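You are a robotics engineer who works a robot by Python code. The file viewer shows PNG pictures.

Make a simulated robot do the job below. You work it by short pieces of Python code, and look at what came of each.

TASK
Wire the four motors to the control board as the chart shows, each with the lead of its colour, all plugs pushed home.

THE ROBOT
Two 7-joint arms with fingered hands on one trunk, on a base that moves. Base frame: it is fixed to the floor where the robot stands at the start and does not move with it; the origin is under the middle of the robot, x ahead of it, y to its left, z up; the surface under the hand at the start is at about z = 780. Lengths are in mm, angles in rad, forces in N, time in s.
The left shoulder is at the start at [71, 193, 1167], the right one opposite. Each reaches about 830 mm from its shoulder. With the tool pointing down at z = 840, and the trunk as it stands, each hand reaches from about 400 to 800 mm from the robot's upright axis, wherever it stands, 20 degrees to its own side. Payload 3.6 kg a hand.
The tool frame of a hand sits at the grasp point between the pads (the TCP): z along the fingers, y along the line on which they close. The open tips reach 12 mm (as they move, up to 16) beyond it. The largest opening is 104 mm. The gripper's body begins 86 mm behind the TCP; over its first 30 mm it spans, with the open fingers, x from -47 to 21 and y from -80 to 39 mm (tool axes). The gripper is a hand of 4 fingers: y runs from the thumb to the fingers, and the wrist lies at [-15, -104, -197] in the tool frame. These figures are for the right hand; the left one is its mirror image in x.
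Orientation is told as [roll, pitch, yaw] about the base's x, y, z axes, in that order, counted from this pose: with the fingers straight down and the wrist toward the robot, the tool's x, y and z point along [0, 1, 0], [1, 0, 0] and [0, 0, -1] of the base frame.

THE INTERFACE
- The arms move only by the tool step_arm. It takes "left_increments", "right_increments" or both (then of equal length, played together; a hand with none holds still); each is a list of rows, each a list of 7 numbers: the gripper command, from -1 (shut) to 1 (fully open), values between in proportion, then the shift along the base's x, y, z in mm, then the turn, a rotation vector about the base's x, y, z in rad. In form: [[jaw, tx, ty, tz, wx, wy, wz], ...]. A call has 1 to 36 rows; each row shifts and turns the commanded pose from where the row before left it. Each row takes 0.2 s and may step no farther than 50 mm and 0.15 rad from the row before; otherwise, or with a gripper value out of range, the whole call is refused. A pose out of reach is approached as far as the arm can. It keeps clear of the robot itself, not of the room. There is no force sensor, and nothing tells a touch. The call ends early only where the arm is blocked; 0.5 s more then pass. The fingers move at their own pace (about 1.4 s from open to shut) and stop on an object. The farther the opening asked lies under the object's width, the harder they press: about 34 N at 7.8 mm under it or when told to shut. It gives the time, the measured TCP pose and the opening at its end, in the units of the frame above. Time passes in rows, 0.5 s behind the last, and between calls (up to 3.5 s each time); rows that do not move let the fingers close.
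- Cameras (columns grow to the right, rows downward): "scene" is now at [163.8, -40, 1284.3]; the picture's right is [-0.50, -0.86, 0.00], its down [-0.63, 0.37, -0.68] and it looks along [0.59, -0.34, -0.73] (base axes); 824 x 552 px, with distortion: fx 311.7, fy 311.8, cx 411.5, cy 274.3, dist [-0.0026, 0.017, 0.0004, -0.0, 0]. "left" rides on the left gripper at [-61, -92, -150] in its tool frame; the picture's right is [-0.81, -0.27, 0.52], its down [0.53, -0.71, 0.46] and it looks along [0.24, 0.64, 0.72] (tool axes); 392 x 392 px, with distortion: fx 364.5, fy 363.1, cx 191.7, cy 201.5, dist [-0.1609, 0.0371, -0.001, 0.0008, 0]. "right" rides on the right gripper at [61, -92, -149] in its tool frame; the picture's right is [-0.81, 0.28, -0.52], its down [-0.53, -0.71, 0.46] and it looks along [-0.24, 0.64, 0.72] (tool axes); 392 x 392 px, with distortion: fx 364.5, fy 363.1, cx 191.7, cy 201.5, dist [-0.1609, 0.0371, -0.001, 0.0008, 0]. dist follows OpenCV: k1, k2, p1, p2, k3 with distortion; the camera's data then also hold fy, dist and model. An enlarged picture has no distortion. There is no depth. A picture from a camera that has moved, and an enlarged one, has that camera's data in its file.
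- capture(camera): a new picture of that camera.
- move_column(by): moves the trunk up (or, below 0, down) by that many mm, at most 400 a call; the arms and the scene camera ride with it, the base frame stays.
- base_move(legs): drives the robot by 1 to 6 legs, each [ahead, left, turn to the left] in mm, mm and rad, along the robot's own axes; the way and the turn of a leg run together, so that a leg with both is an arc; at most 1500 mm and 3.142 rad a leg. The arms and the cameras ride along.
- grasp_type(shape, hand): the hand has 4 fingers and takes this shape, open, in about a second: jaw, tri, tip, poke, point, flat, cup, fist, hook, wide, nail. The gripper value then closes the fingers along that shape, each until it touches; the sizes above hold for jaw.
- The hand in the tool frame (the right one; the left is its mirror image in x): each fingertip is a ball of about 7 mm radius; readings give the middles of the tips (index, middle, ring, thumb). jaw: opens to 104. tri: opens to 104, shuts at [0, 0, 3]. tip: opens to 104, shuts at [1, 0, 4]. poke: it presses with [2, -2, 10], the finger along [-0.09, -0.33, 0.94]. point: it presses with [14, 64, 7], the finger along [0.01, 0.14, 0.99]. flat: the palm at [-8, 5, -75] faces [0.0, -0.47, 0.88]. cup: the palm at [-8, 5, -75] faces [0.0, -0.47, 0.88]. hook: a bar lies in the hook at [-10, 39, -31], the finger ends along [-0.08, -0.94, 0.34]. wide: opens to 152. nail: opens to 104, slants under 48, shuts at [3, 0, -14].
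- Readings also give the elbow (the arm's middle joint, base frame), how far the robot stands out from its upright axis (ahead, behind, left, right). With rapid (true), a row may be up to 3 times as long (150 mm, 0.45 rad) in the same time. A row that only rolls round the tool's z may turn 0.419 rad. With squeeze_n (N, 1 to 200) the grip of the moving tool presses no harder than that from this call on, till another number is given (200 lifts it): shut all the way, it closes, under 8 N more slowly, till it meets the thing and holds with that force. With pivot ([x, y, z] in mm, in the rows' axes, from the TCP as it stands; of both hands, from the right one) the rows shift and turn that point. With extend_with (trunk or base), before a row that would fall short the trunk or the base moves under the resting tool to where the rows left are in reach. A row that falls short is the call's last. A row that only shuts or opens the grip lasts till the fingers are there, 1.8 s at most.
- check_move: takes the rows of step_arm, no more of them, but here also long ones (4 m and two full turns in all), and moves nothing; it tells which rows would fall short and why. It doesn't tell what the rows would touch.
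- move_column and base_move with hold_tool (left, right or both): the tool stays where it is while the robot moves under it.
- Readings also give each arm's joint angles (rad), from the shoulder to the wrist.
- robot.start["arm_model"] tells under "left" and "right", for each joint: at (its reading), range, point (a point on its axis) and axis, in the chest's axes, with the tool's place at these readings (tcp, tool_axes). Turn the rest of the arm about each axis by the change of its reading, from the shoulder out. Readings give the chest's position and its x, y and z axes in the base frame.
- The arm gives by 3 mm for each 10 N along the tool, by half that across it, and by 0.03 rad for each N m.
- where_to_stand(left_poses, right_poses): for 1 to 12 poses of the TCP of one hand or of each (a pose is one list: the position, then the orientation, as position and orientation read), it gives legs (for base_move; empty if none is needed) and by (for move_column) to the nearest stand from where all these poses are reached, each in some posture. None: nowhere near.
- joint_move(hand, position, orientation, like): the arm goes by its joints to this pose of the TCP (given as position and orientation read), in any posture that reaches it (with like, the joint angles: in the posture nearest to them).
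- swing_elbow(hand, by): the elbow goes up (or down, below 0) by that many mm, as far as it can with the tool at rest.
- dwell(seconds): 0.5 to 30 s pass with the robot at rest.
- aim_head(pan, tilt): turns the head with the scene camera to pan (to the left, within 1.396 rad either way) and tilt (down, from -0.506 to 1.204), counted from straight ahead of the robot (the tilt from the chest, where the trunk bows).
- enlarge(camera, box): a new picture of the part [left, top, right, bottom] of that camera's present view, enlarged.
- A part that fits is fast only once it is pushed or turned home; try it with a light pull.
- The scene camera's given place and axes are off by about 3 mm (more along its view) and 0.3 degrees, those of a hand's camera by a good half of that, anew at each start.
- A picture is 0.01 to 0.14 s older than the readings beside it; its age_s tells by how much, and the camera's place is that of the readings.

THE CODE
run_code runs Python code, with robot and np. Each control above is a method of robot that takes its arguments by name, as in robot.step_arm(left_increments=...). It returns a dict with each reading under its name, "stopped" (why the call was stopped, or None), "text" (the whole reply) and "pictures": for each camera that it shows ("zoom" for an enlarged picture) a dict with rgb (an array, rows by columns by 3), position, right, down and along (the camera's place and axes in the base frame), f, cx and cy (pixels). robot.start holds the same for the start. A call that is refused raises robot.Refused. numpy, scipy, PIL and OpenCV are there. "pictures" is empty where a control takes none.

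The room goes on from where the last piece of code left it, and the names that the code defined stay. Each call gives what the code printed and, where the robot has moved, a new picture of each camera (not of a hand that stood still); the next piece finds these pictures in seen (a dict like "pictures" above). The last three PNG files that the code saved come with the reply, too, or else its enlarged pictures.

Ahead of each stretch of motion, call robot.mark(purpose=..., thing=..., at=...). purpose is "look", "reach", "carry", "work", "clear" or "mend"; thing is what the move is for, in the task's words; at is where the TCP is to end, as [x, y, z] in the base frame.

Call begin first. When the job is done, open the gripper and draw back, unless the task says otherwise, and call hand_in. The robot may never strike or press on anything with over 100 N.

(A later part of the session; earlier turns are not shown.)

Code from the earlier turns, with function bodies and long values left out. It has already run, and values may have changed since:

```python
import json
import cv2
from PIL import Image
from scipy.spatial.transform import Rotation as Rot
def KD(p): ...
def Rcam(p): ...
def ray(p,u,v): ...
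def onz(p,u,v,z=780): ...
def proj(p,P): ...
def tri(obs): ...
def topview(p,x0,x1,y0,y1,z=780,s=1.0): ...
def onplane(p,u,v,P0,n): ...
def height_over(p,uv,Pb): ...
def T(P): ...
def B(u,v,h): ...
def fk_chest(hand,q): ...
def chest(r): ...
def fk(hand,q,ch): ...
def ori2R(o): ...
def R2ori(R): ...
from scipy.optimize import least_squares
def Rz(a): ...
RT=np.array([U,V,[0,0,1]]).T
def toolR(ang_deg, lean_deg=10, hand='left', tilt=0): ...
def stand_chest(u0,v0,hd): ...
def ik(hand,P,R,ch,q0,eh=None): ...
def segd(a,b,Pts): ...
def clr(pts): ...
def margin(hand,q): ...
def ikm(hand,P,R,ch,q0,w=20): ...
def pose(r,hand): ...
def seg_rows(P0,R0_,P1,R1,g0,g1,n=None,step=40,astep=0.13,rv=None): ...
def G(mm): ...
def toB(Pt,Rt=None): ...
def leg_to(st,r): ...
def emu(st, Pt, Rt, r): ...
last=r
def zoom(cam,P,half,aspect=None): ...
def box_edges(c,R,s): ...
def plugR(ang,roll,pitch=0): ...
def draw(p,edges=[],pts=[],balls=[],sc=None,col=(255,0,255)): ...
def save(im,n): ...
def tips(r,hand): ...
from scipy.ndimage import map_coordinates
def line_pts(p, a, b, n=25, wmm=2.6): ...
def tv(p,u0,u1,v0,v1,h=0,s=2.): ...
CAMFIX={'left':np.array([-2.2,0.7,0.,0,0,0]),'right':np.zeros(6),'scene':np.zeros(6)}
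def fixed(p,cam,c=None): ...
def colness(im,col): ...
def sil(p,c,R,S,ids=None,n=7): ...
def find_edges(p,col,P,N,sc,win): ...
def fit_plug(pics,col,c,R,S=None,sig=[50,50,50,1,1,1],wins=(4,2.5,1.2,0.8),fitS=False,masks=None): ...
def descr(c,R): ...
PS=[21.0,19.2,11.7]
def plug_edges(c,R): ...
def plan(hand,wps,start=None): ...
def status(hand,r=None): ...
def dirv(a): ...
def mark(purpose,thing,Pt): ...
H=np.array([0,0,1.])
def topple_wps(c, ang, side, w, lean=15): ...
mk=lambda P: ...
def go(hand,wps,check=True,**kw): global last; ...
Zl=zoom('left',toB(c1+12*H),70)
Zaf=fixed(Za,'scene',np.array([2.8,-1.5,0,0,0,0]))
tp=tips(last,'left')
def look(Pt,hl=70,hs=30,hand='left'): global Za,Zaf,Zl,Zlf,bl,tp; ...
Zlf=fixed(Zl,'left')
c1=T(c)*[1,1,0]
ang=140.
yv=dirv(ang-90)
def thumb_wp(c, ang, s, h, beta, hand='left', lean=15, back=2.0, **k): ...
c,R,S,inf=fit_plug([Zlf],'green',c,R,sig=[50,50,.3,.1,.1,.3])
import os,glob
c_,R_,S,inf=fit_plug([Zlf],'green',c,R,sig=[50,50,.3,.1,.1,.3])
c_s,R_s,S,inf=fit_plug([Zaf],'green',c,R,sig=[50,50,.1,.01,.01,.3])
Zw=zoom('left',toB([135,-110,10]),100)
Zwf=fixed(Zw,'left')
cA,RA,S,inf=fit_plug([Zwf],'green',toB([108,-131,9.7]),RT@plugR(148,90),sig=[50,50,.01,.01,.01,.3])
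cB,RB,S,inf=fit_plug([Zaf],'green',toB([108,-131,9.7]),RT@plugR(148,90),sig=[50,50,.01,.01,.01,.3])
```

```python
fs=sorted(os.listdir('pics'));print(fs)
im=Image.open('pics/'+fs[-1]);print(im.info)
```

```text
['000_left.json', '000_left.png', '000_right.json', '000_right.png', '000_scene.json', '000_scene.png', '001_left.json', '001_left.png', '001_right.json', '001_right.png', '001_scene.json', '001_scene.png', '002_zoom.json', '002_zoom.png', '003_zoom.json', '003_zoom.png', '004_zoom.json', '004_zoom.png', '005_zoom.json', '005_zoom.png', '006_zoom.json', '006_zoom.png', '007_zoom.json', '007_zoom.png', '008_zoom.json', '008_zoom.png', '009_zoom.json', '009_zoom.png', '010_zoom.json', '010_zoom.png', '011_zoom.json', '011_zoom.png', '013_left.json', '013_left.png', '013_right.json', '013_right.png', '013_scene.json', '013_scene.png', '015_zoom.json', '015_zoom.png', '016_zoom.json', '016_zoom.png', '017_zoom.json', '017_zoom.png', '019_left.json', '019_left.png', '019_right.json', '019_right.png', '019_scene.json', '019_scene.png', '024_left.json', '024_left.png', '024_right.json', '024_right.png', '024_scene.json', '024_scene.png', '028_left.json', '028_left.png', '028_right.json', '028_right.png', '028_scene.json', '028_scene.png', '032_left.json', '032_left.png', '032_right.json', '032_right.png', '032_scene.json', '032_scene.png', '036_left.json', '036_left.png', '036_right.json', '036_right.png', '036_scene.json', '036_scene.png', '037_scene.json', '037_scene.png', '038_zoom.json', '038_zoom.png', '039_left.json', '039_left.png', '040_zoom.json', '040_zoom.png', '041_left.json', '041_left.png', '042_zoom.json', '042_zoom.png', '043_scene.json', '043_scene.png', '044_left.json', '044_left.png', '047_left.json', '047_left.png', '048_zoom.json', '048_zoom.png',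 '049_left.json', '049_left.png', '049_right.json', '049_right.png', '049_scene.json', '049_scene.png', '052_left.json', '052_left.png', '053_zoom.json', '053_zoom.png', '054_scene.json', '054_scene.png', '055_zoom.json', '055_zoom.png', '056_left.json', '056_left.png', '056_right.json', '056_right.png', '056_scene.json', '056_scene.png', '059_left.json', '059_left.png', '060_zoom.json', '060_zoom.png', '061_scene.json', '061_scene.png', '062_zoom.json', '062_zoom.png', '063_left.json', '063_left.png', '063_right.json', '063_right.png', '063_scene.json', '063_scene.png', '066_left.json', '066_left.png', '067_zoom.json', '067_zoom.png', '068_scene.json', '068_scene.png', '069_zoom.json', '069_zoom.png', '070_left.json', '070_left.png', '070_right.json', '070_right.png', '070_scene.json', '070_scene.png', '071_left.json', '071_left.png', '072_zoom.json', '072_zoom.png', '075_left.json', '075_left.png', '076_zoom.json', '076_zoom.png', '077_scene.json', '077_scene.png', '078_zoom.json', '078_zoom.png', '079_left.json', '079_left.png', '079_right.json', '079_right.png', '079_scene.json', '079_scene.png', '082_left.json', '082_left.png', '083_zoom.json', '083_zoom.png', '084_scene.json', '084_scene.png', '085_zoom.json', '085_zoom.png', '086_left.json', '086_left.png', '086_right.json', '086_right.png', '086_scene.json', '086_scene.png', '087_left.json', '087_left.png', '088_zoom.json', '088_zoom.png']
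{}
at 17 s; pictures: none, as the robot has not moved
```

```python
def loadp(n):
    d=json.load(open('pics/%s.json'%n));d={k:(np.array(v) if isinstance(v,list) else v) for k,v in d.items()};d['rgb']=np.array(Image.open('pics/%s.png'%n).convert('RGB'));return d
names=['036_left','049_left','056_left','063_left','070_left','079_left','086_left']
LP=[loadp(n) for n in names];print({k:v for k,v in LP[0].items() if k!='rgb'})
ims=[tv(fixed(p,'left'),30,330,-250,0,s=1.3) for p in LP]
save(np.vstack([np.hstack(ims[:4]),np.hstack(ims[4:]+[ims[0]*0])]),'a')
```

```text
{'position': array([ 501.3, -126.1, 1026.4]), 'right': array([ 0.4, -0.6, -0.7]), 'down': array([-0.9, -0.2, -0.4]), 'along': array([ 0.1,  0.7, -0.7]), 'f': 364.5, 'cx': 191.7, 'cy': 201.5, 'fy': 363.1, 'dist': array([-0.2,  0. , -0. ,  0. ,  0. ]), 'model': 'radial', 'age_s': 0.037}
at 17 s; pictures: a.png
```

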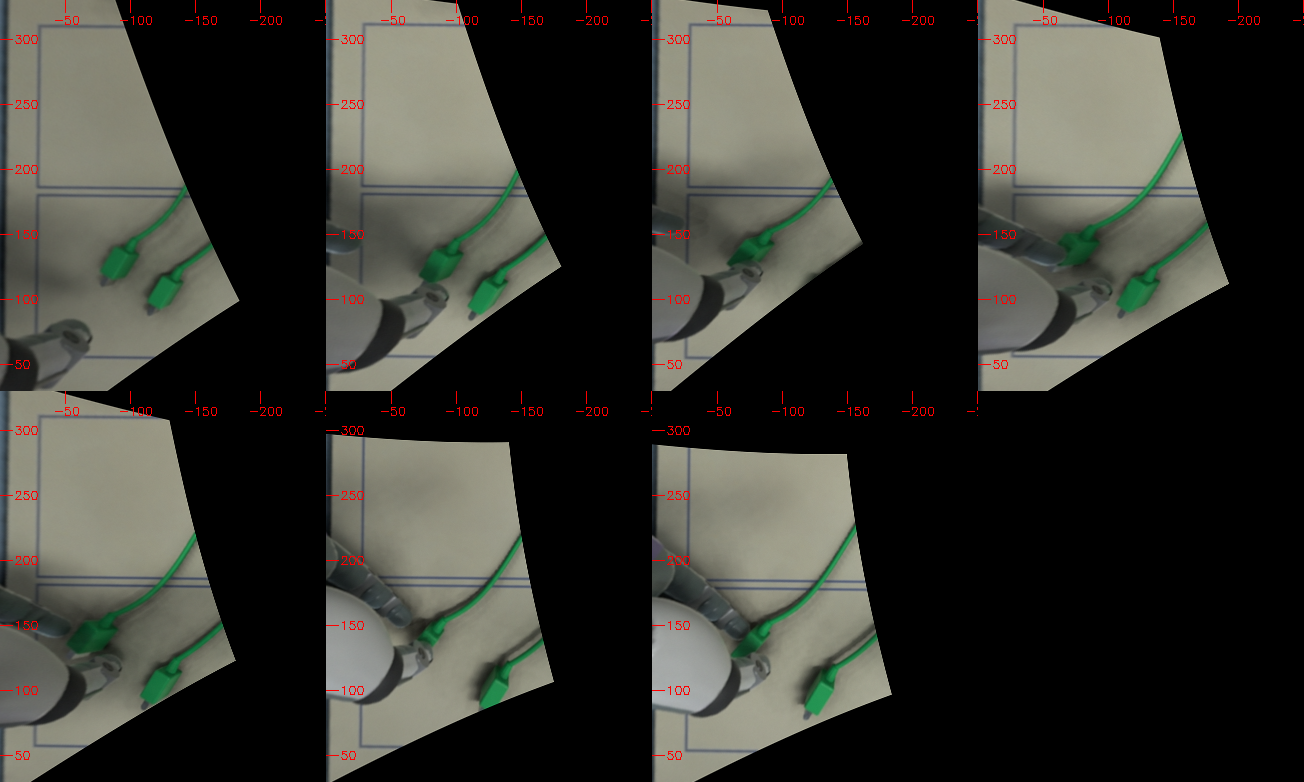

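```python
def near_line(p,a,b,n,w=2.6):
    return line_pts(p,a,b,n=n,wmm=w)
obs=[]
for j,p in enumerate(LP):
    pf=fixed(p,'left');du=-2.3 if j==6 else 0
    for li,(a,b) in enumerate([((60+du,-28),(175+du,-28.5)),((192+du,-28.5),(305+du,-29)),((55.5+du,-33),(54.5+du,-130)),((180.5+du,-33),(179.5+du,-190)),((186.5+du,-33),(185.5+du,-190)),((311+du,-33),(310+du,-150))]):
        pts=line_pts(pf,a,b,n=16,wmm=3.0 if li in(3,4) else 4.5)
        for uv in pts: obs.append((j,li,uv))
print([[sum(1 for o in obs if o[0]==j and o[1]==l) for l in range(6)] for j in range(7)])
def norm_xy(p,uv):
    K,d=KD(p);return cv2.undistortPointsIter(np.array(uv,float).reshape(-1,1,2),K,d,None,None,(3,50,1e-9))[:,0]
J=np.array([o[0] for o in obs]);LI=np.array([o[1] for o in obs]);XY=norm_xy(LP[0],[o[2] for o in obs]);XY=np.c_[XY,np.ones(len(XY))]
gobs=[]
for j in (0,1,3,4,6):
    pf=fixed(LP[j],'left');cA,RA,S,inf=fit_plug([pf],'green',toB([108,-131,9.7]),RT@plugR(148,90),sig=[50,50,50,.01,.01,.3])
    P,N,ids,sc=sil(pf,cA,RA,PS);gobs.append((j,ids,inf['edges'][0],sc));print(j,descr(cA,RA),inf['n'])
def cam_of(j,x):
    p=fixed(LP[j],'left',x[:6]);e=x[19+6*j:25+6*j];piv=p['position']+180*p['along'];Rr=Rot.from_rotvec(e[3:]).as_matrix()
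    q=dict(p);q['position']=piv+Rr@(p['position']-piv)+e[:3]
    q['right'],q['down'],q['along']=(Rr@Rcam(p)).T;return q
def fba(x):
    z0=x[6];sl=x[7];vL=x[8];us=x[9:13];e=[]
    cams=[cam_of(j,x) for j in range(7)]
    for j,p in enumerate(cams):
        m=J==j;w=XY[m]@Rcam(p).T;X=p['position']+w*((780+z0-p['position'][2])/w[:,2])[:,None];X=T(X);li=LI[m]
        rr=np.where(li<2,X[:,1]+sl*(X[:,0]-180)-vL,X[:,0]-sl*(X[:,1]+28)-us[np.maximum(li-2,0)])
        e+=list(rr/0.25)
    for j,ids,Ed,sc in gobs:
        P,N,_,_=sil(cams[j],toB([x[13],x[14],z0+x[17]/2]),RT@plugR(x[15],90),x[16:19],ids);ok=~np.isnan(Ed[:,0]);e+=list(((P-Ed)*N).sum(1)[ok]/sc/0.25)
    e+=list((x[:3]-[-1.6,1.0,0])/[1.0,1.0,1.7])+list(x[3:6]/0.003)+list((x[16:19]-[21,19.2,11.7])/0.5)
    e+=list((x[19:].reshape(-1,6)/[.5,.5,.5,.002,.002,.002]).ravel())
    return np.array(e)
x0=np.r_[-1.6,1,0,0,0,0,0,0,-28.5,55,180,186,310,108,-131,148,21,19.2,11.7,np.zeros(42)]
s=least_squares(fba,x0,loss='soft_l1',f_scale=2,x_scale='jac');x=s.x;sd=np.sqrt(np.diag(np.linalg.inv(s.jac.T@s.jac)))
np.set_printoptions(precision=2)
print('mount',x[:3],np.degrees(x[3:6]),'sd',sd[:3]);print('z0',x[6],sd[6],'slope',np.degrees(x[7]),x[8:19]);print(np.c_[x[19:].reshape(-1,6)[:,:3]@RT,np.degrees(x[19:].reshape(-1,6)[:,3:]@RT)]);print(np.sqrt(np.mean(s.fun**2)))
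```

```text
[[10, 16, 7, 10, 10, 8], [1, 16, 4, 11, 10, 10], [1, 16, 1, 7, 8, 8], [0, 16, 7, 10, 9, 6], [1, 16, 3, 9, 11, 8], [4, 12, 1, 8, 11, 0], [3, 11, 5, 8, 10, 0]]
0 T=[ 107.6 -130.7    9.3] yaw 147.6 pitch 0.2 roll 89.9 37
1 T=[ 107.2 -128.7    7.4] yaw 148.0 pitch 0.2 roll 90.4 37
3 T=[ 107.7 -129.1    8.1] yaw 148.5 pitch -0.2 roll 89.4 37
4 T=[ 108.  -128.8    7.5] yaw 148.7 pitch 0.0 roll 90.0 31
6 T=[  93.7 -128.5   -6.8] yaw 146.0 pitch 0.2 roll 91.5 35
mount [-1.44  0.74  0.21] [ 0.1  -0.38 -0.09] sd [0.85 0.87 1.23]
z0 1.6609221002581476 0.9065646974431114 slope 0.5274895530932637 [ -26.82   56.93  180.78  186.79  310.66  108.56 -129.65  149.47   20.86   19.06   11.03]
[[ 0.58 -0.33  0.16  0.18  0.   -0.01]
 [-0.23 -0.09 -0.2  -0.02  0.02  0.06]
 [ 0.24  0.61 -0.6   0.   -0.06  0.02]
 [ 0.03  0.04  0.07 -0.12  0.06 -0.14]
 [-0.77 -0.16  0.82 -0.01 -0.09  0.04]
 [-0.98 -0.17  0.46 -0.    0.04  0.02]
 [ 1.15  0.16 -0.68  0.16  0.02 -0.02]]
0.7902603491863276
at 17 s; pictures: none, as the robot has not moved
```

```python
CAMFIX['left']=x[:6].copy();Z0=1.0
cA,RA,S,inf=fit_plug([fixed(Zl,'left')],'green',toB([141,-80,11]),RT@plugR(139,90),sig=[50,50,.01,.01,.01,.3]);print(descr(cA,RA),inf['n'])
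c1=np.array([142.6,-80.0,0]);ang=139.5;yv=dirv(ang-90);av=dirv(ang)
mark('mend','green lead plug',thumb_wp(c1,ang,28,9,0)['p'])
go('left',[thumb_wp(c1,ang,11,30,30,n=1),thumb_wp(c1,ang,3.5,30,26,n=2),thumb_wp(c1,ang,3.5,22.5,25,n=3)])
look(c1+12*H-yv*3,hl=50,hs=22)
```

```text
T=[140.85 -79.75  11.  ] yaw 138.8 pitch 0.1 roll 89.7 25
t=19.1 left TCP [153.13, -71.96, 21.5] ang 133.2 lean 13.4 tilt -24.9 w 15.2 el [ 65.82 125.33 375.1 ] q [2.103, 0.909, -2.094, 1.911, 1.328, -1.391, 2.005] stop None
   meas-cmd [0.14, 0.19, 3.26] [-0.03, -0.24, 0.17]
tips [[160.4, -63.6, 11.4], [141.1, -83.1, 25.7]] [-1.3, 14.3, 4.3] [1.1, -16.5, 3.4]
at 19 s; pictures: scene, left, 092_zoom.png, 094_zoom.png
```

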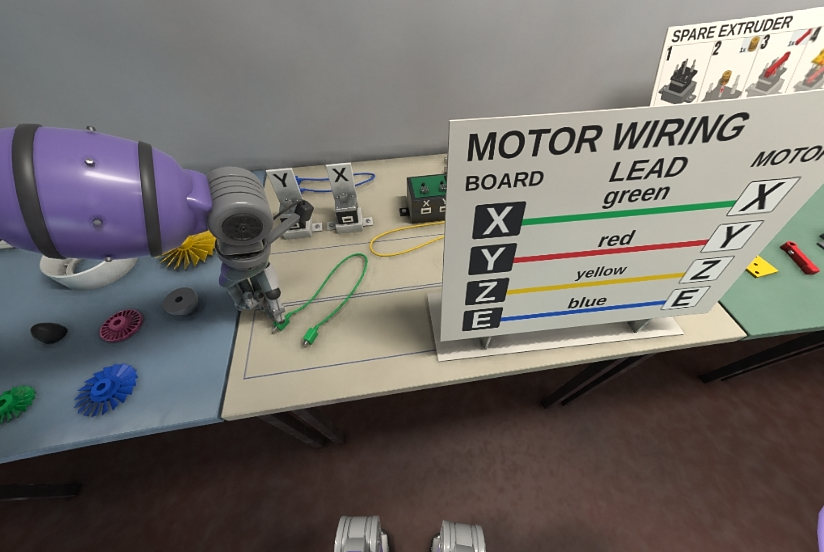

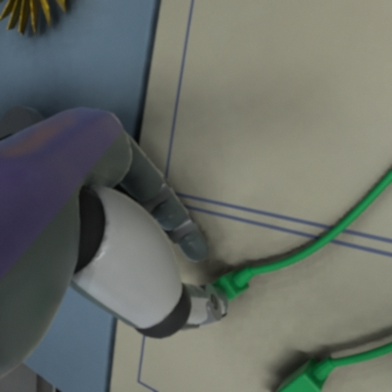

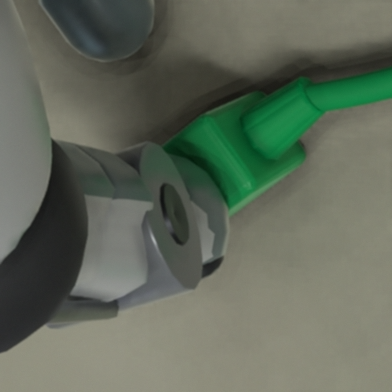

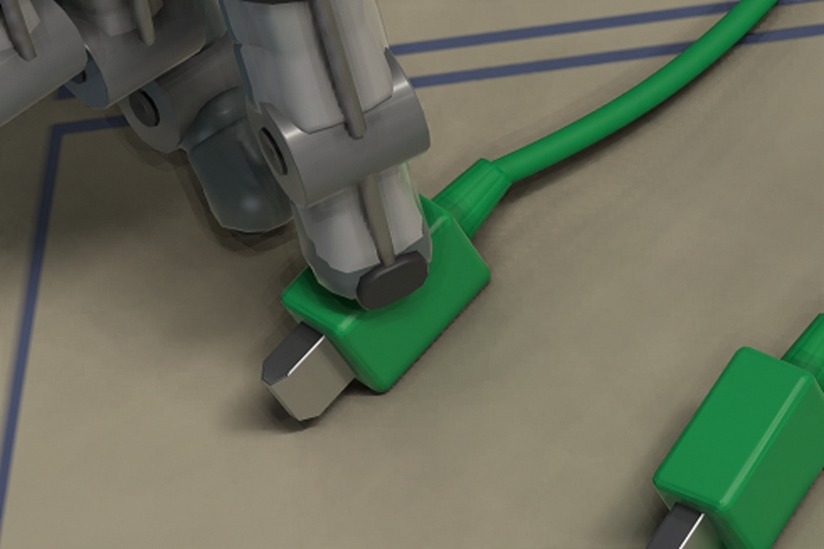

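```python
go('left',[thumb_wp(c1,ang,9,22.8,25,n=2),thumb_wp(c1,ang,14.5,22.4,25,n=2)])
look(c1+12*H-yv*8,hl=50,hs=22)
```

```text
t=20.4 left TCP [145.93, -79.58, 19.6] ang 133.3 lean 13.4 tilt -24.8 w 18.4 el [ 67.27 122.44 378.8 ] q [2.122, 0.888, -2.119, 1.937, 1.337, -1.382, 2.047] stop None
   meas-cmd [0.08, 0.93, 1.46] [0.02, -0.27, 0.17]
tips [[153.2, -71.2, 9.5], [134.7, -92.1, 24.7]] [-1.3, 14.3, 4.3] [-0.2, -17.4, 2.4]
at 21 s; pictures: scene, left, 099_zoom.png, 101_zoom.png
```

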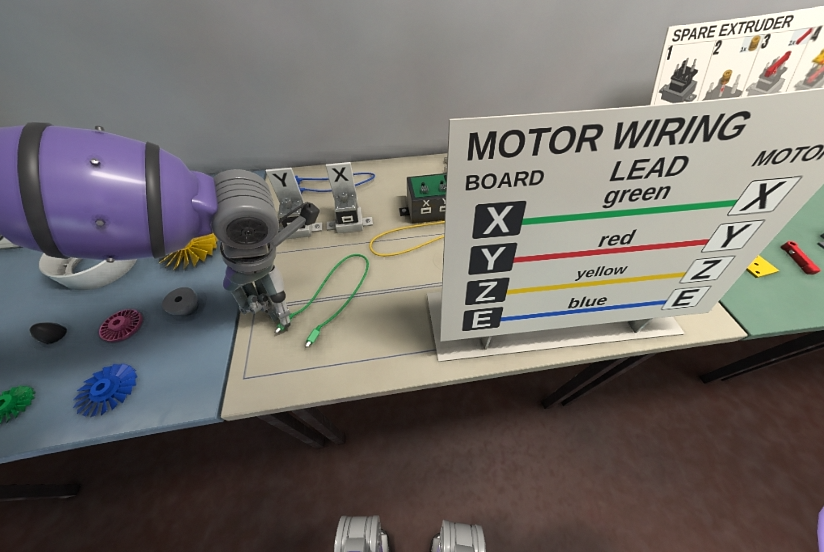

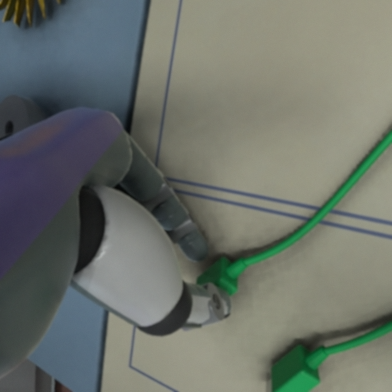

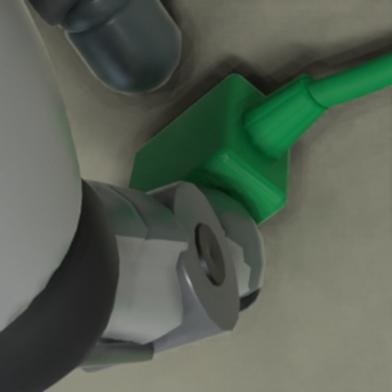

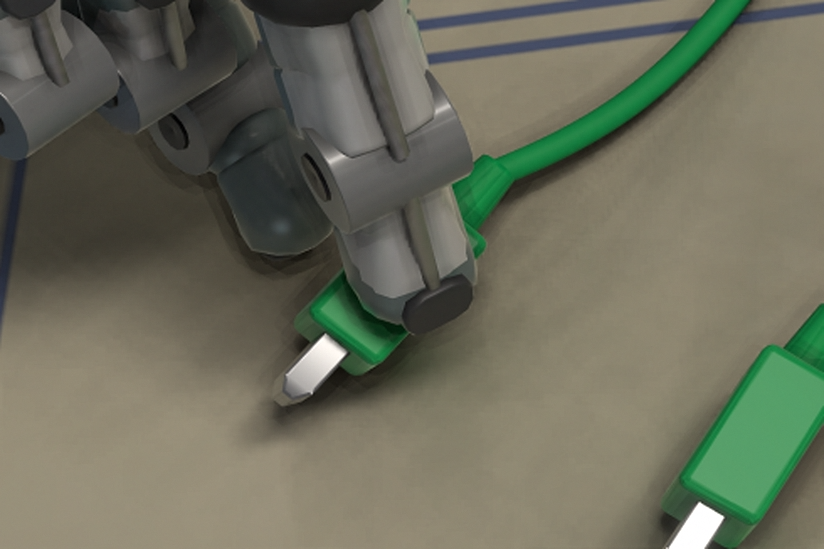

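```python
Zs2=fixed(zoom('scene',toB([122,-110,10]),36),'scene');Zw=fixed(zoom('left',toB([125,-125,10]),100),'left')
for r0 in (60,120):
    cA,RA,S,inf=fit_plug([Zlf],'green',toB(c1-yv*6+12*H),RT@plugR(139,r0),sig=[50,50,1,.1,.1,.3]);print('g1',descr(cA,RA),inf['n'],inf['rms'])
    cB,RB,S,inf=fit_plug([Zw],'green',toB([105,-135,12]),RT@plugR(148,r0),sig=[50,50,1,.1,.1,.3],wins=(6,4,2.5,1.2,.8));print('g2',descr(cB,RB),inf['n'],inf['rms'])
save(Zs2['rgb'],'a');save(draw(Zw),'b')
```

```text
g1 T=[138.84 -84.94  12.29] yaw 140.0 pitch -1.9 roll 58.4 22 0.06901845625199621
g2 T=[ 106.7  -134.58   12.25] yaw 147.9 pitch -1.2 roll 63.4 27 0.06332882930541056
g1 T=[141.23 -87.61  11.63] yaw 140.8 pitch -3.0 roll 107.9 14 0.14633442076010603
g2 T=[ 106.19 -135.17   11.72] yaw 110.8 pitch -14.5 roll 118.5 16 0.0972414927099165
at 21 s; pictures: a.png, b.png
```

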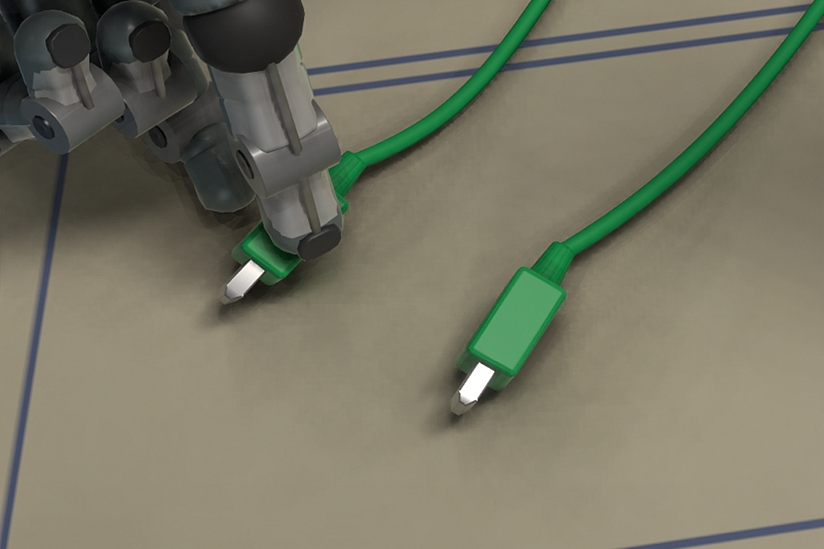

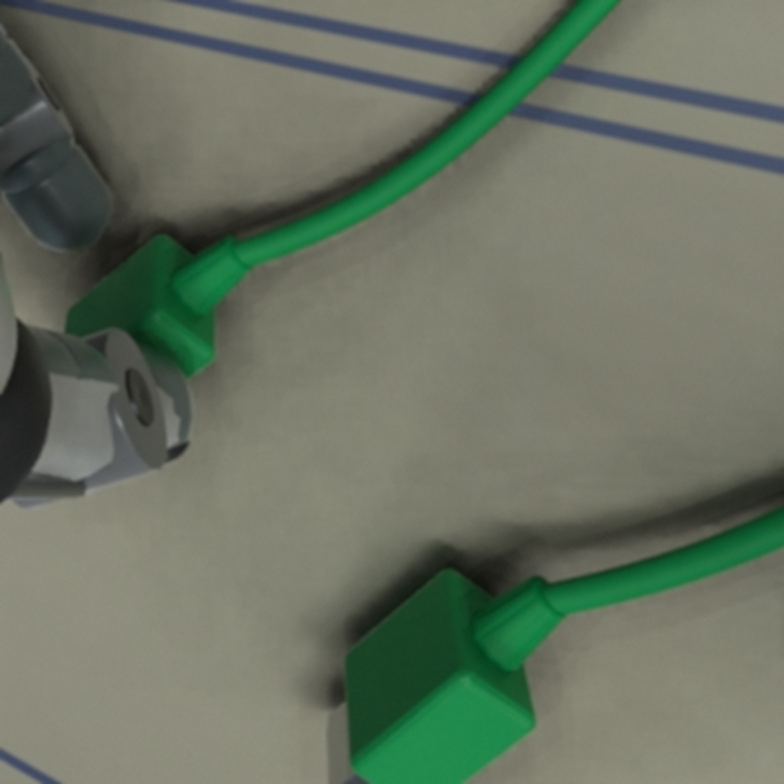

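```python
go('left',[thumb_wp(c1,ang,18,21,25,n=1),thumb_wp(c1,ang,21.5,18.5,21,n=2),thumb_wp(c1,ang,24,15,14,n=2)])
look(c1+10*H-yv*12,hl=50,hs=30)
for r0 in (35,15):
    cA,RA,S,inf=fit_plug([Zlf],'green',toB(c1-yv*10+11*H),RT@plugR(139,r0),sig=[50,50,3,.1,.1,.3]);print('g1',descr(cA,RA),inf['n'],inf['rms'])
```

```text
t=22.2 left TCP [140.14, -85.98, 16.9] ang 136.1 lean 14.2 tilt -13.6 w 17.4 el [ 87.18  92.68 374.6 ] q [2.108, 0.78, -2.152, 2.016, 1.201, -1.511, 2.292] stop None
   meas-cmd [0.13, 1.37, 2.99] [0.11, -0.52, 0.21]
tips [[148.6, -74.0, 10.1], [128.5, -98.4, 18.4]] [0.5, 15.8, 3.4] [0.1, -16.9, 2.7]
g1 T=[137.4  -86.56  11.2 ] yaw 142.0 pitch -2.9 roll 26.2 23 0.09802366863068739
g1 T=[137.21 -86.14  10.48] yaw 141.7 pitch -1.7 roll 23.5 23 0.10184334243821053
at 23 s; pictures: scene, left, 110_zoom.png, 112_zoom.png
```

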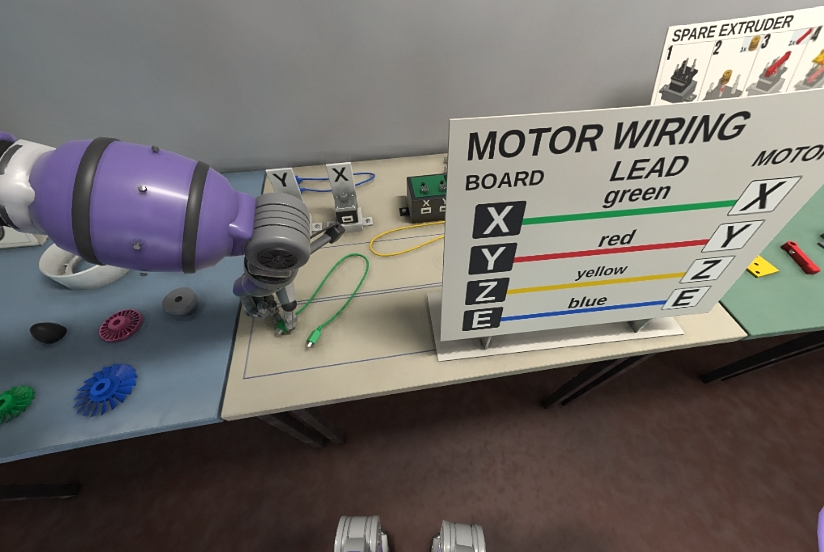

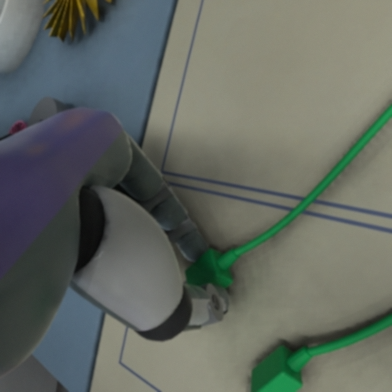

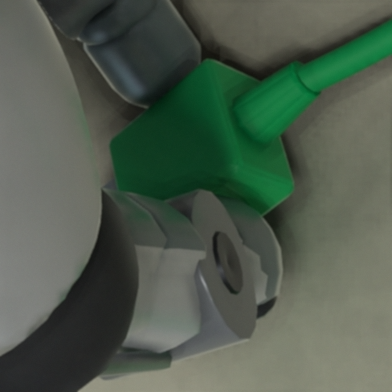

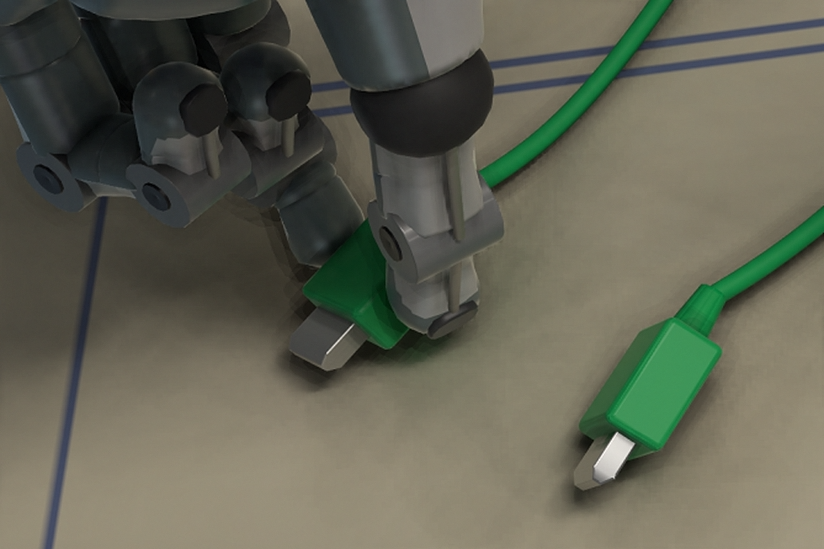

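```python
go('left',[thumb_wp(c1,ang,25.5,10.5,7,n=2),thumb_wp(c1,ang,26,6.0,0,n=2)])
look(c1+7*H-yv*10,hl=50,hs=30)
cA,RA,S,inf=fit_plug([Zlf],'green',toB(c1-yv*9.5+7*H),RT@plugR(141,3),sig=[50,50,3,.1,.1,.3]);print('g1',descr(cA,RA),inf['n'],inf['rms'])
save(draw(Zlf,plug_edges(cA,RA),balls=[(tp[0],7),(tp[3],7.5)]),'b');save(draw(Zaf),'a')
```

```text
t=23.9 left TCP [138.72, -89.5, 12.2] ang 139.9 lean 14.5 tilt 0.3 w 15.9 el [105.53  46.53 367.5 ] q [2.072, 0.616, -2.21, 2.03, 1.105, -1.684, 2.534] stop None
   meas-cmd [0.16, -0.46, 3.21] [-0.11, -0.57, 0.3]
tips [[147.9, -76.6, 9.1], [127.2, -101.9, 9.5]] [0.5, 15.8, 3.4] [0.1, -16.9, 2.7]
g1 T=[136.63 -85.48   6.94] yaw 141.8 pitch 0.1 roll -0.5 23 0.07934797267387421
at 24 s; pictures: scene, left, b.png, a.png
```

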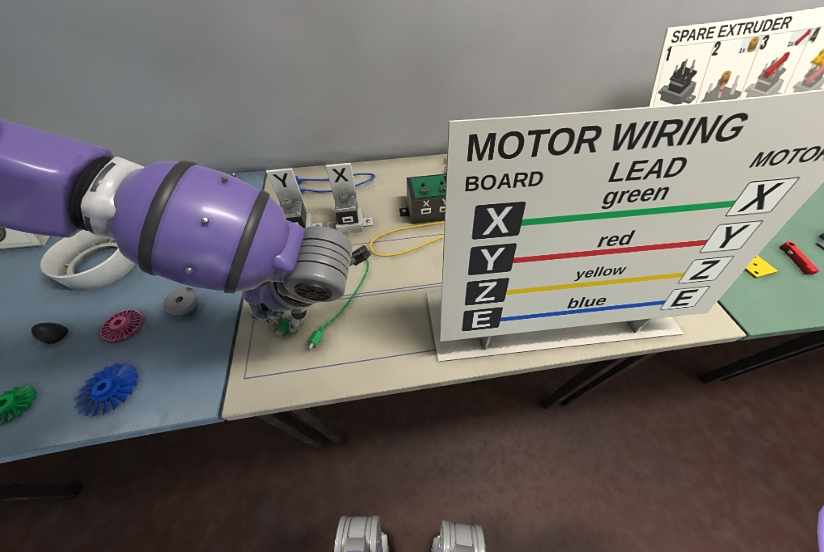

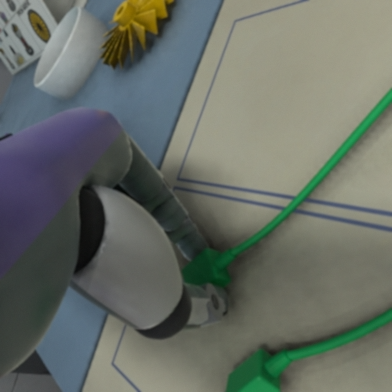

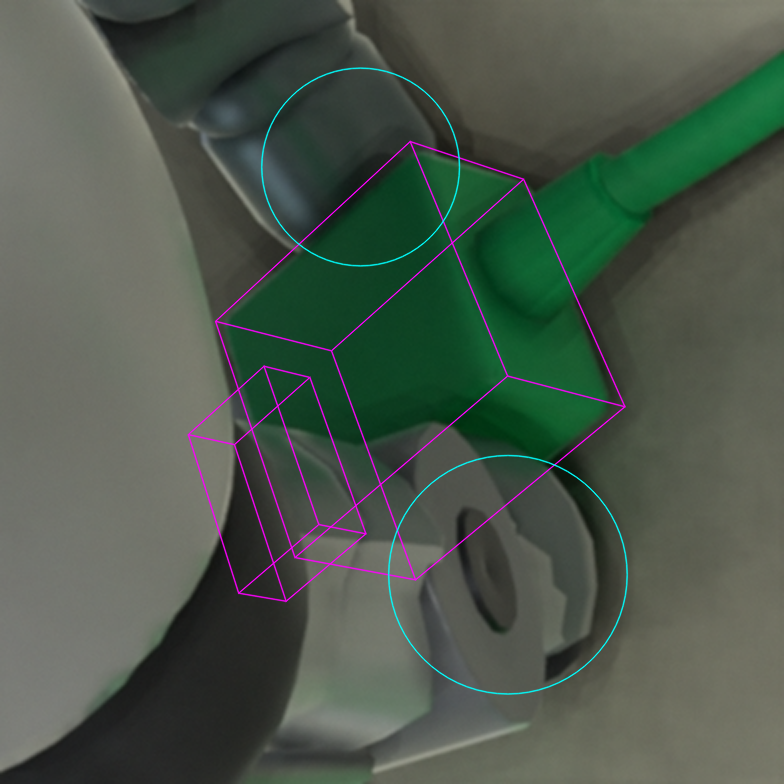

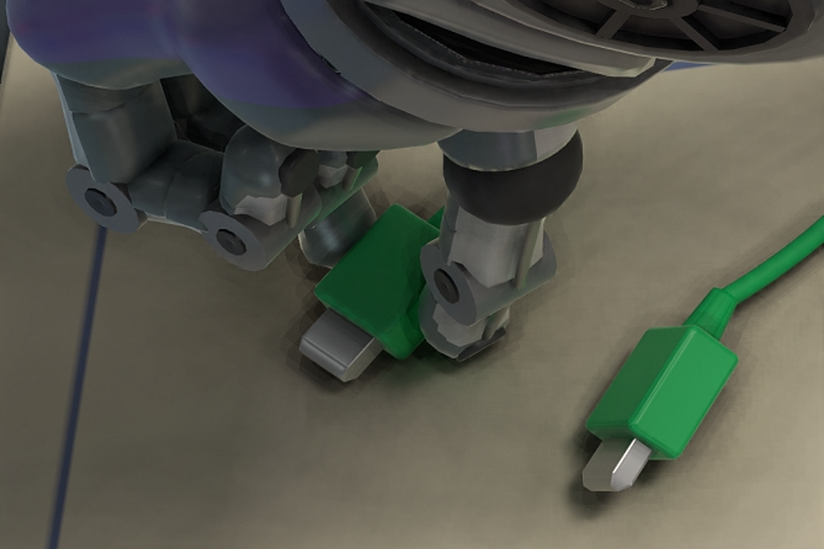

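```python
mark('carry','green lead plug',[300,-368,40])
go('left',[dict(d=-0.7*H,g=-1,n=1),dict(d=0*H,n=1),dict(d=10*H,n=1),dict(p=np.array([165,-105,90.]),R=toolR(125,15),n=3)])
def held(hand,col,c0=None,R0_=None,half=45,sig=[3,3,3,.15,.15,.15],show='b'):
    P,R=pose(last,hand)
    if c0 is None: c0,R0_=INH[hand]
    z=fixed(zoom(hand,P+R@c0,half),hand)
    c,Rp,S,inf=fit_plug([z],col,P+R@c0,R@R0_,sig=sig,wins=(2.5,1.5,1.0,0.7))
    ci,Ri=R.T@(c-P),R.T@Rp
    print('held',descr(c,Rp),'in tool',ci,'n',inf['n'],'rms %.3f'%inf['rms'],'sd',inf['sd'][:3],np.degrees(inf['sd'][3:]))
    tp=tips(last,hand)
    if show:
        im=draw(z,plug_edges(c,Rp));ed=inf['edges'][0]
        for e in ed[~np.isnan(ed[:,0])]: cv2.circle(im,(int(2*e[0]+1),int(2*e[1]+1)),3,(255,255,0),-1)
        save(im,show)
    return ci,Ri
INH={'left':(np.array([2.8,-0.5,5.0]),toolR(0,15).T@np.eye(3))}
INH['left']=held('left','green')
print(last['left_fingertips'])
save(zoom('scene',toB([170,-150,40]),80)['rgb'],'a')
```

```text
t=26.1 left TCP [163.73, -104.4, 92.4] ang 125.2 lean 15.1 tilt -0.0 w 13.6 el [ 96.38  62.63 419.9 ] q [2.293, 0.665, -2.169, 2.155, 1.136, -1.705, 2.26] stop None
   meas-cmd [-1.27, 0.6, 2.4] [0.06, 0.04, 0.19]
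held T=[ 163.42 -100.84   84.98] yaw 114.1 pitch 1.3 roll 6.4 in tool [1.05 1.8  7.97] n 23 rms 0.111 sd [0.25 0.78 0.82] [1.08 1.26 0.74]
[[-4.7, 12.8, 4.2], [8.5, -2.0, -59.1], [25.9, -4.4, -66.0], [1.3, -14.0, 2.2]]
at 26 s; pictures: scene, left, b.png, a.png
```

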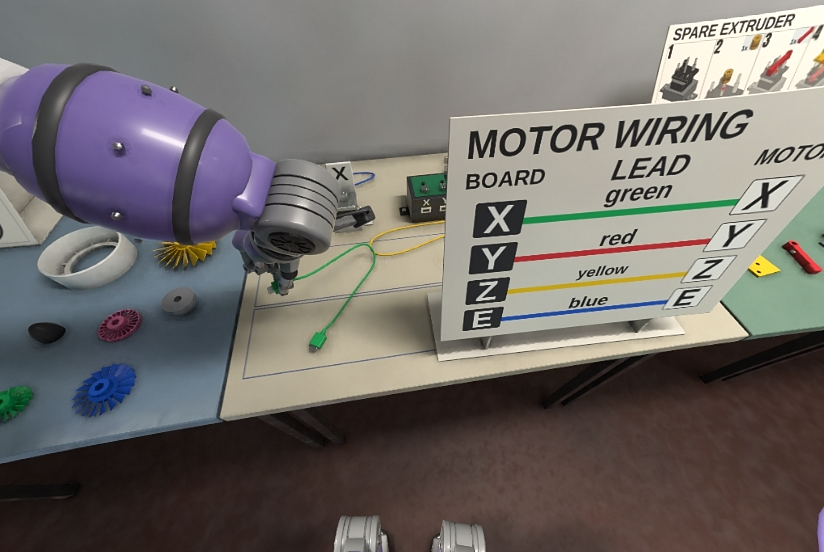

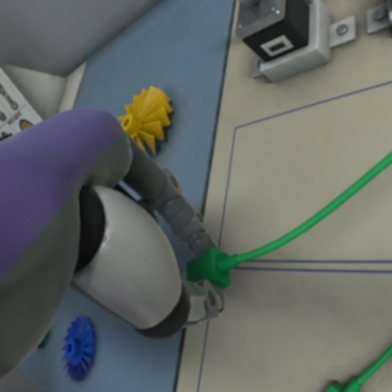

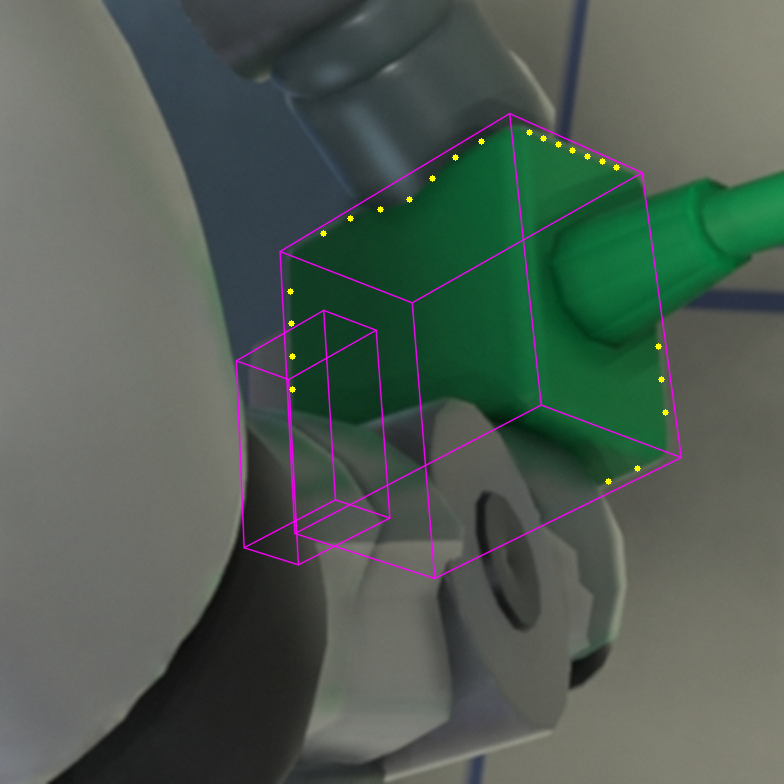

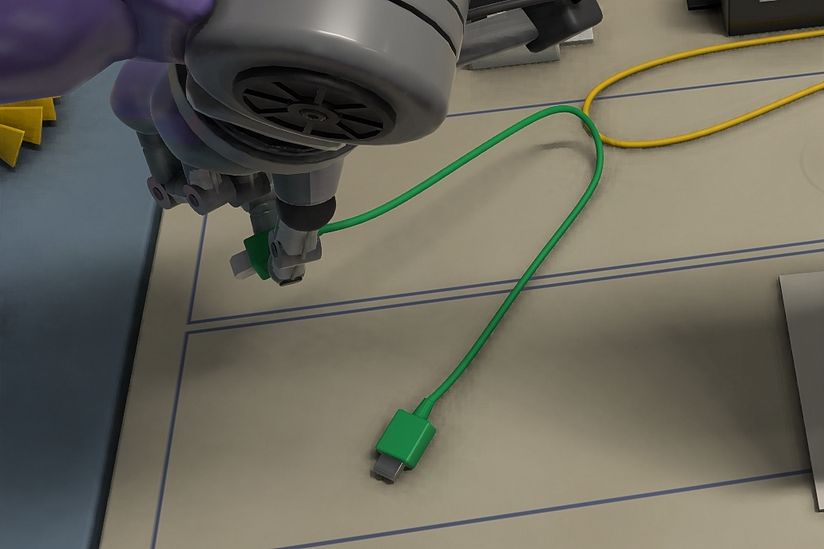

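```python
PS=[20.9,19.1,11.3]
mark('carry','green lead plug',[305,-204,42])
go('left',[dict(p=np.array([240,-170,85.]),R=toolR(65,15),n=8)],squeeze_n=18)
INH['left']=held('left','green')
print(last['left_fingertips'])
save(zoom('scene',toB([190,-190,40]),80)['rgb'],'a')
```

```text
t=28.2 left TCP [240.58, -168.8, 86.5] ang 65.2 lean 15.0 tilt 0.1 w 13.2 el [ 86.63  92.03 418.8 ] q [2.265, 0.777, -2.182, 2.079, 0.682, -1.096, 1.346] stop None
   meas-cmd [0.58, 1.2, 1.5] [-0.07, -0.03, 0.15]
held T=[ 241.39 -165.69   80.29] yaw 69.0 pitch 0.4 roll 0.5 in tool [ 1.46 -0.59  6.81] n 21 rms 0.073 sd [0.86 0.2  0.89] [1.29 1.46 0.72]
[[-1.1, 13.7, 3.6], [8.5, -2.0, -59.1], [25.9, -4.4, -66.0], [-1.3, -14.8, 2.8]]
at 28 s; pictures: scene, left, b.png, a.png
```

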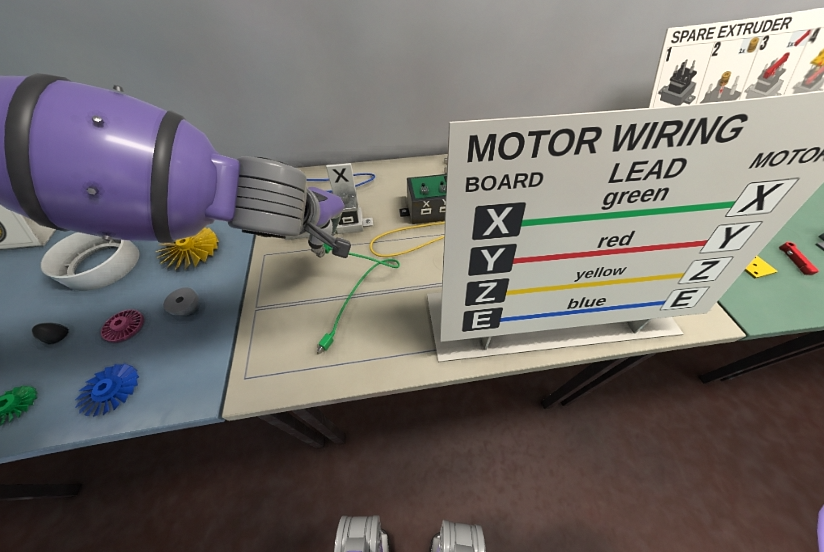

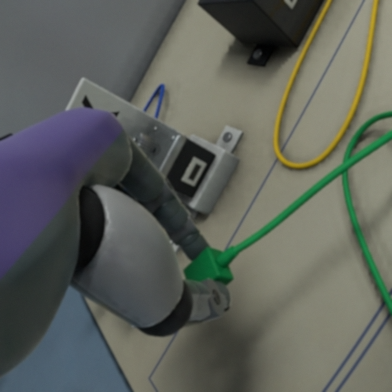

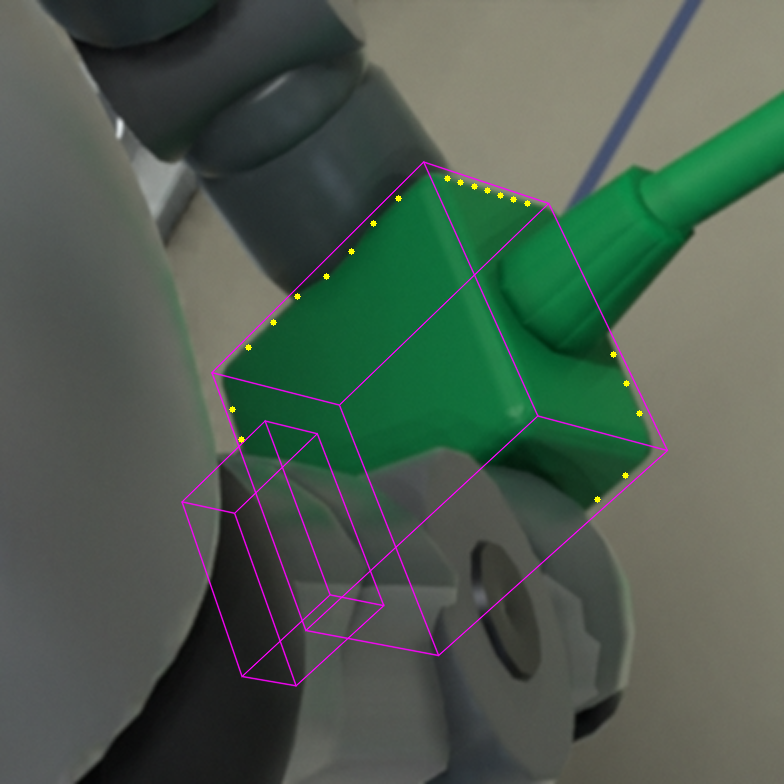

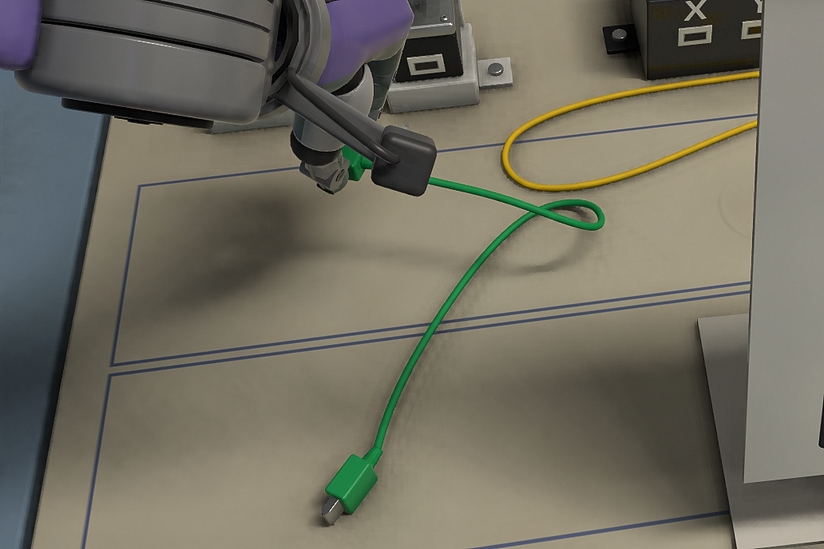

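```python
YAW0=-0.53
SK=[21.0,14.4]
def sock_edges(c,yaw=None,S=None):
    yaw=YAW0 if yaw is None else yaw;S=SK if S is None else S
    v=RT@dirv(yaw+90);cs=[c+v*a*S[0]/2+H*b*S[1]/2 for a,b in[(1,1),(-1,1),(-1,-1),(1,-1)]]
    return [(cs[i],cs[(i+1)%4]) for i in range(4)]
def sock_pts(p,c,S,n=8,yaw=None):
    P=[];N=[];cen=proj(p,c)[0]
    for a,b in sock_edges(c,yaw,S):
        ua,ub=proj(p,[a,b]);dd=ub-ua;nn=np.array([dd[1],-dd[0]])/np.linalg.norm(dd)
        if nn@(ua-cen)<0: nn=-nn
        for t in np.linspace(.12,.88,n): P.append(ua+dd*t);N.append(nn)
    return np.array(P),np.array(N),p['f']/((c-p['position'])@p['along'])
def sock_find(p,P,N,sc,win):
    g=p['rgb'].astype(float).mean(2);Hh,W=g.shape;ss=np.arange(-win*sc-2,win*sc+2,0.5);out=[]
    for x_,nn in zip(P,N):
        uv=x_+ss[:,None]*nn
        if uv.min()<0 or uv[:,0].max()>W-1 or uv[:,1].max()>Hh-1: out.append([np.nan]*2);continue
        v=map_coordinates(g,[uv[:,1],uv[:,0]],order=1);hi=v.max();lo=v[-max(3,len(v)//5):].mean()
        if hi-lo<25 or lo>0.6*hi: out.append([np.nan]*2);continue
        m=(hi+lo)/2;ii=np.where((v[:-1]>=m)&(v[1:]<m))[0]
        if len(ii)==0: out.append([np.nan]*2);continue
        i=ii[-1];out.append(x_+nn*(ss[i]+0.5*(v[i]-m)/(v[i]-v[i+1])))
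    return np.array(out)
def fit_sock(pics,c,sig=[50,50,50],wins=(3,2,1,.7),fitS=False,S=None):
    S=np.array(SK if S is None else S,float);x=np.zeros(5);sg=np.array(list(sig)+[2 if fitS else 1e-4]*2,float);c0=np.array(c,float)
    for win in wins:
        D=[]
        for p in pics:
            P,N,sc=sock_pts(p,c0+RT@x[:3],S+x[3:]);D.append(sock_find(p,P,N,sc,win))
        def f(x):
            e=[]
            for p,Ed in zip(pics,D):
                P,N,sc=sock_pts(p,c0+RT@x[:3],S+x[3:]);ok=~np.isnan(Ed[:,0]);z=((P-Ed)*N).sum(1)[ok]/sc/0.1
                k=max(1.5,win*3);e+=list(k*np.sign(z)*np.sqrt(np.log1p((z/k)**2)))
            return np.array(e+list(x/sg))
        s=least_squares(f,x);x=s.x
    e=f(x)[:-5];sd=np.sqrt(np.diag(np.linalg.inv(s.jac.T@s.jac)))
    print('sock',np.round(T(c0+RT@x[:3]),2),'S',S+x[3:],'n',len(e),'rms %.3f'%(np.sqrt(np.mean(e**2))*.1),'sd',sd[:3])
    return c0+RT@x[:3]
mX=toB([346,-207,36.5])
K1=fixed(zoom('left',mX,35),'left');Ks=fixed(zoom('scene',mX,16),'scene')
a=fit_sock([K1],mX,sig=[1,50,50],fitS=True);b=fit_sock([Ks],mX,sig=[1,50,50],fitS=True);mX=fit_sock([K1,Ks],a,fitS=True)
save(draw(K1,sock_edges(a)),'a');save(draw(Ks,sock_edges(b)),'b')
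```

```text
sock [ 346.   -204.74   39.47] S [20.85 14.4 ] n 32 rms 0.010 sd [1.   0.05 0.77]
sock [ 346.   -206.48   37.25] S [20.85 14.53] n 32 rms 0.021 sd [1.   0.12 0.95]
sock [ 333.99 -205.32   48.68] S [19.75 13.88] n 48 rms 0.078 sd [0.29 0.03 0.25]
at 28 s; pictures: a.png, b.png
```

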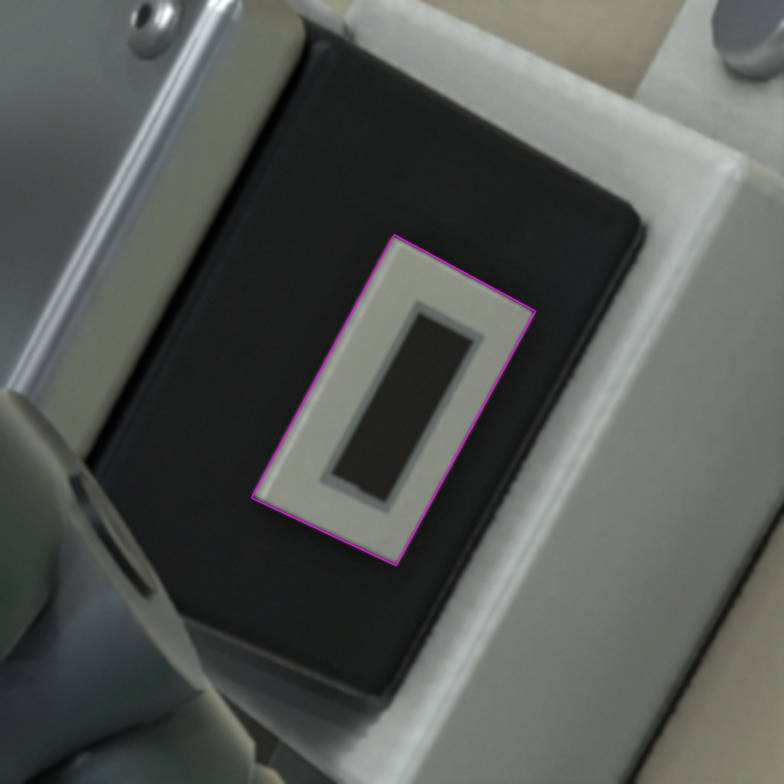

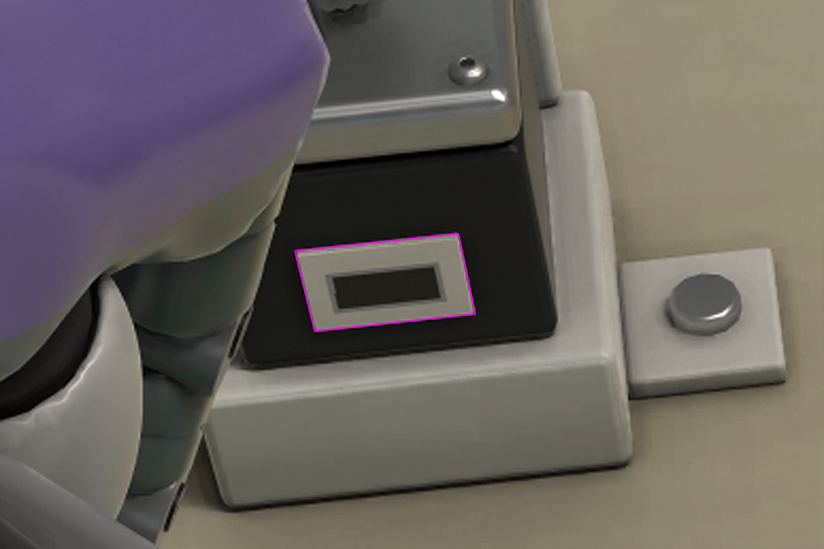

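```python
Un=RT@dirv(YAW0)
for p,sc_,bb,bt,mb,cen in [(K1,2,(712,647),(585,432),(517,466),a),(Ks,1,(430,488),(412,379),(402,355),b)]:
    f_=lambda uv:((uv[0]+.5)/sc_-.5,(uv[1]+.5)/sc_-.5)
    B0=onz(p,*f_(bb),781);Bt=onplane(p,*f_(bt),B0,Un);Mb=onz(p,*f_(mb),Bt[2]);C=onplane(p,*proj(p,cen)[0],Mb-0.4*Un,Un)
    print(T(B0),T(Bt),T(Mb),T(C))
Kb=fixed(zoom('scene',toB([346,-368,25]),18),'scene')
bX=fit_sock([Kb],toB([346,-370,35]),sig=[1,50,50],fitS=True,wins=(4,3,2,1,.7))
save(draw(Kb,sock_edges(bX)),'a')
```

```text
[ 345.85 -198.92    1.  ] [ 345.75 -209.15   22.8 ] [ 350.81 -204.41   22.8 ] [ 350.41 -204.53   36.1 ]
[ 343.57 -206.4     1.  ] [ 343.57 -207.3    21.79] [ 348.23 -206.19   21.79] [ 347.83 -206.26   35.52]
sock [ 346.   -370.83   36.27] S [20.81 14.54] n 32 rms 0.026 sd [1.   0.23 0.95]
at 28 s; pictures: a.png
```

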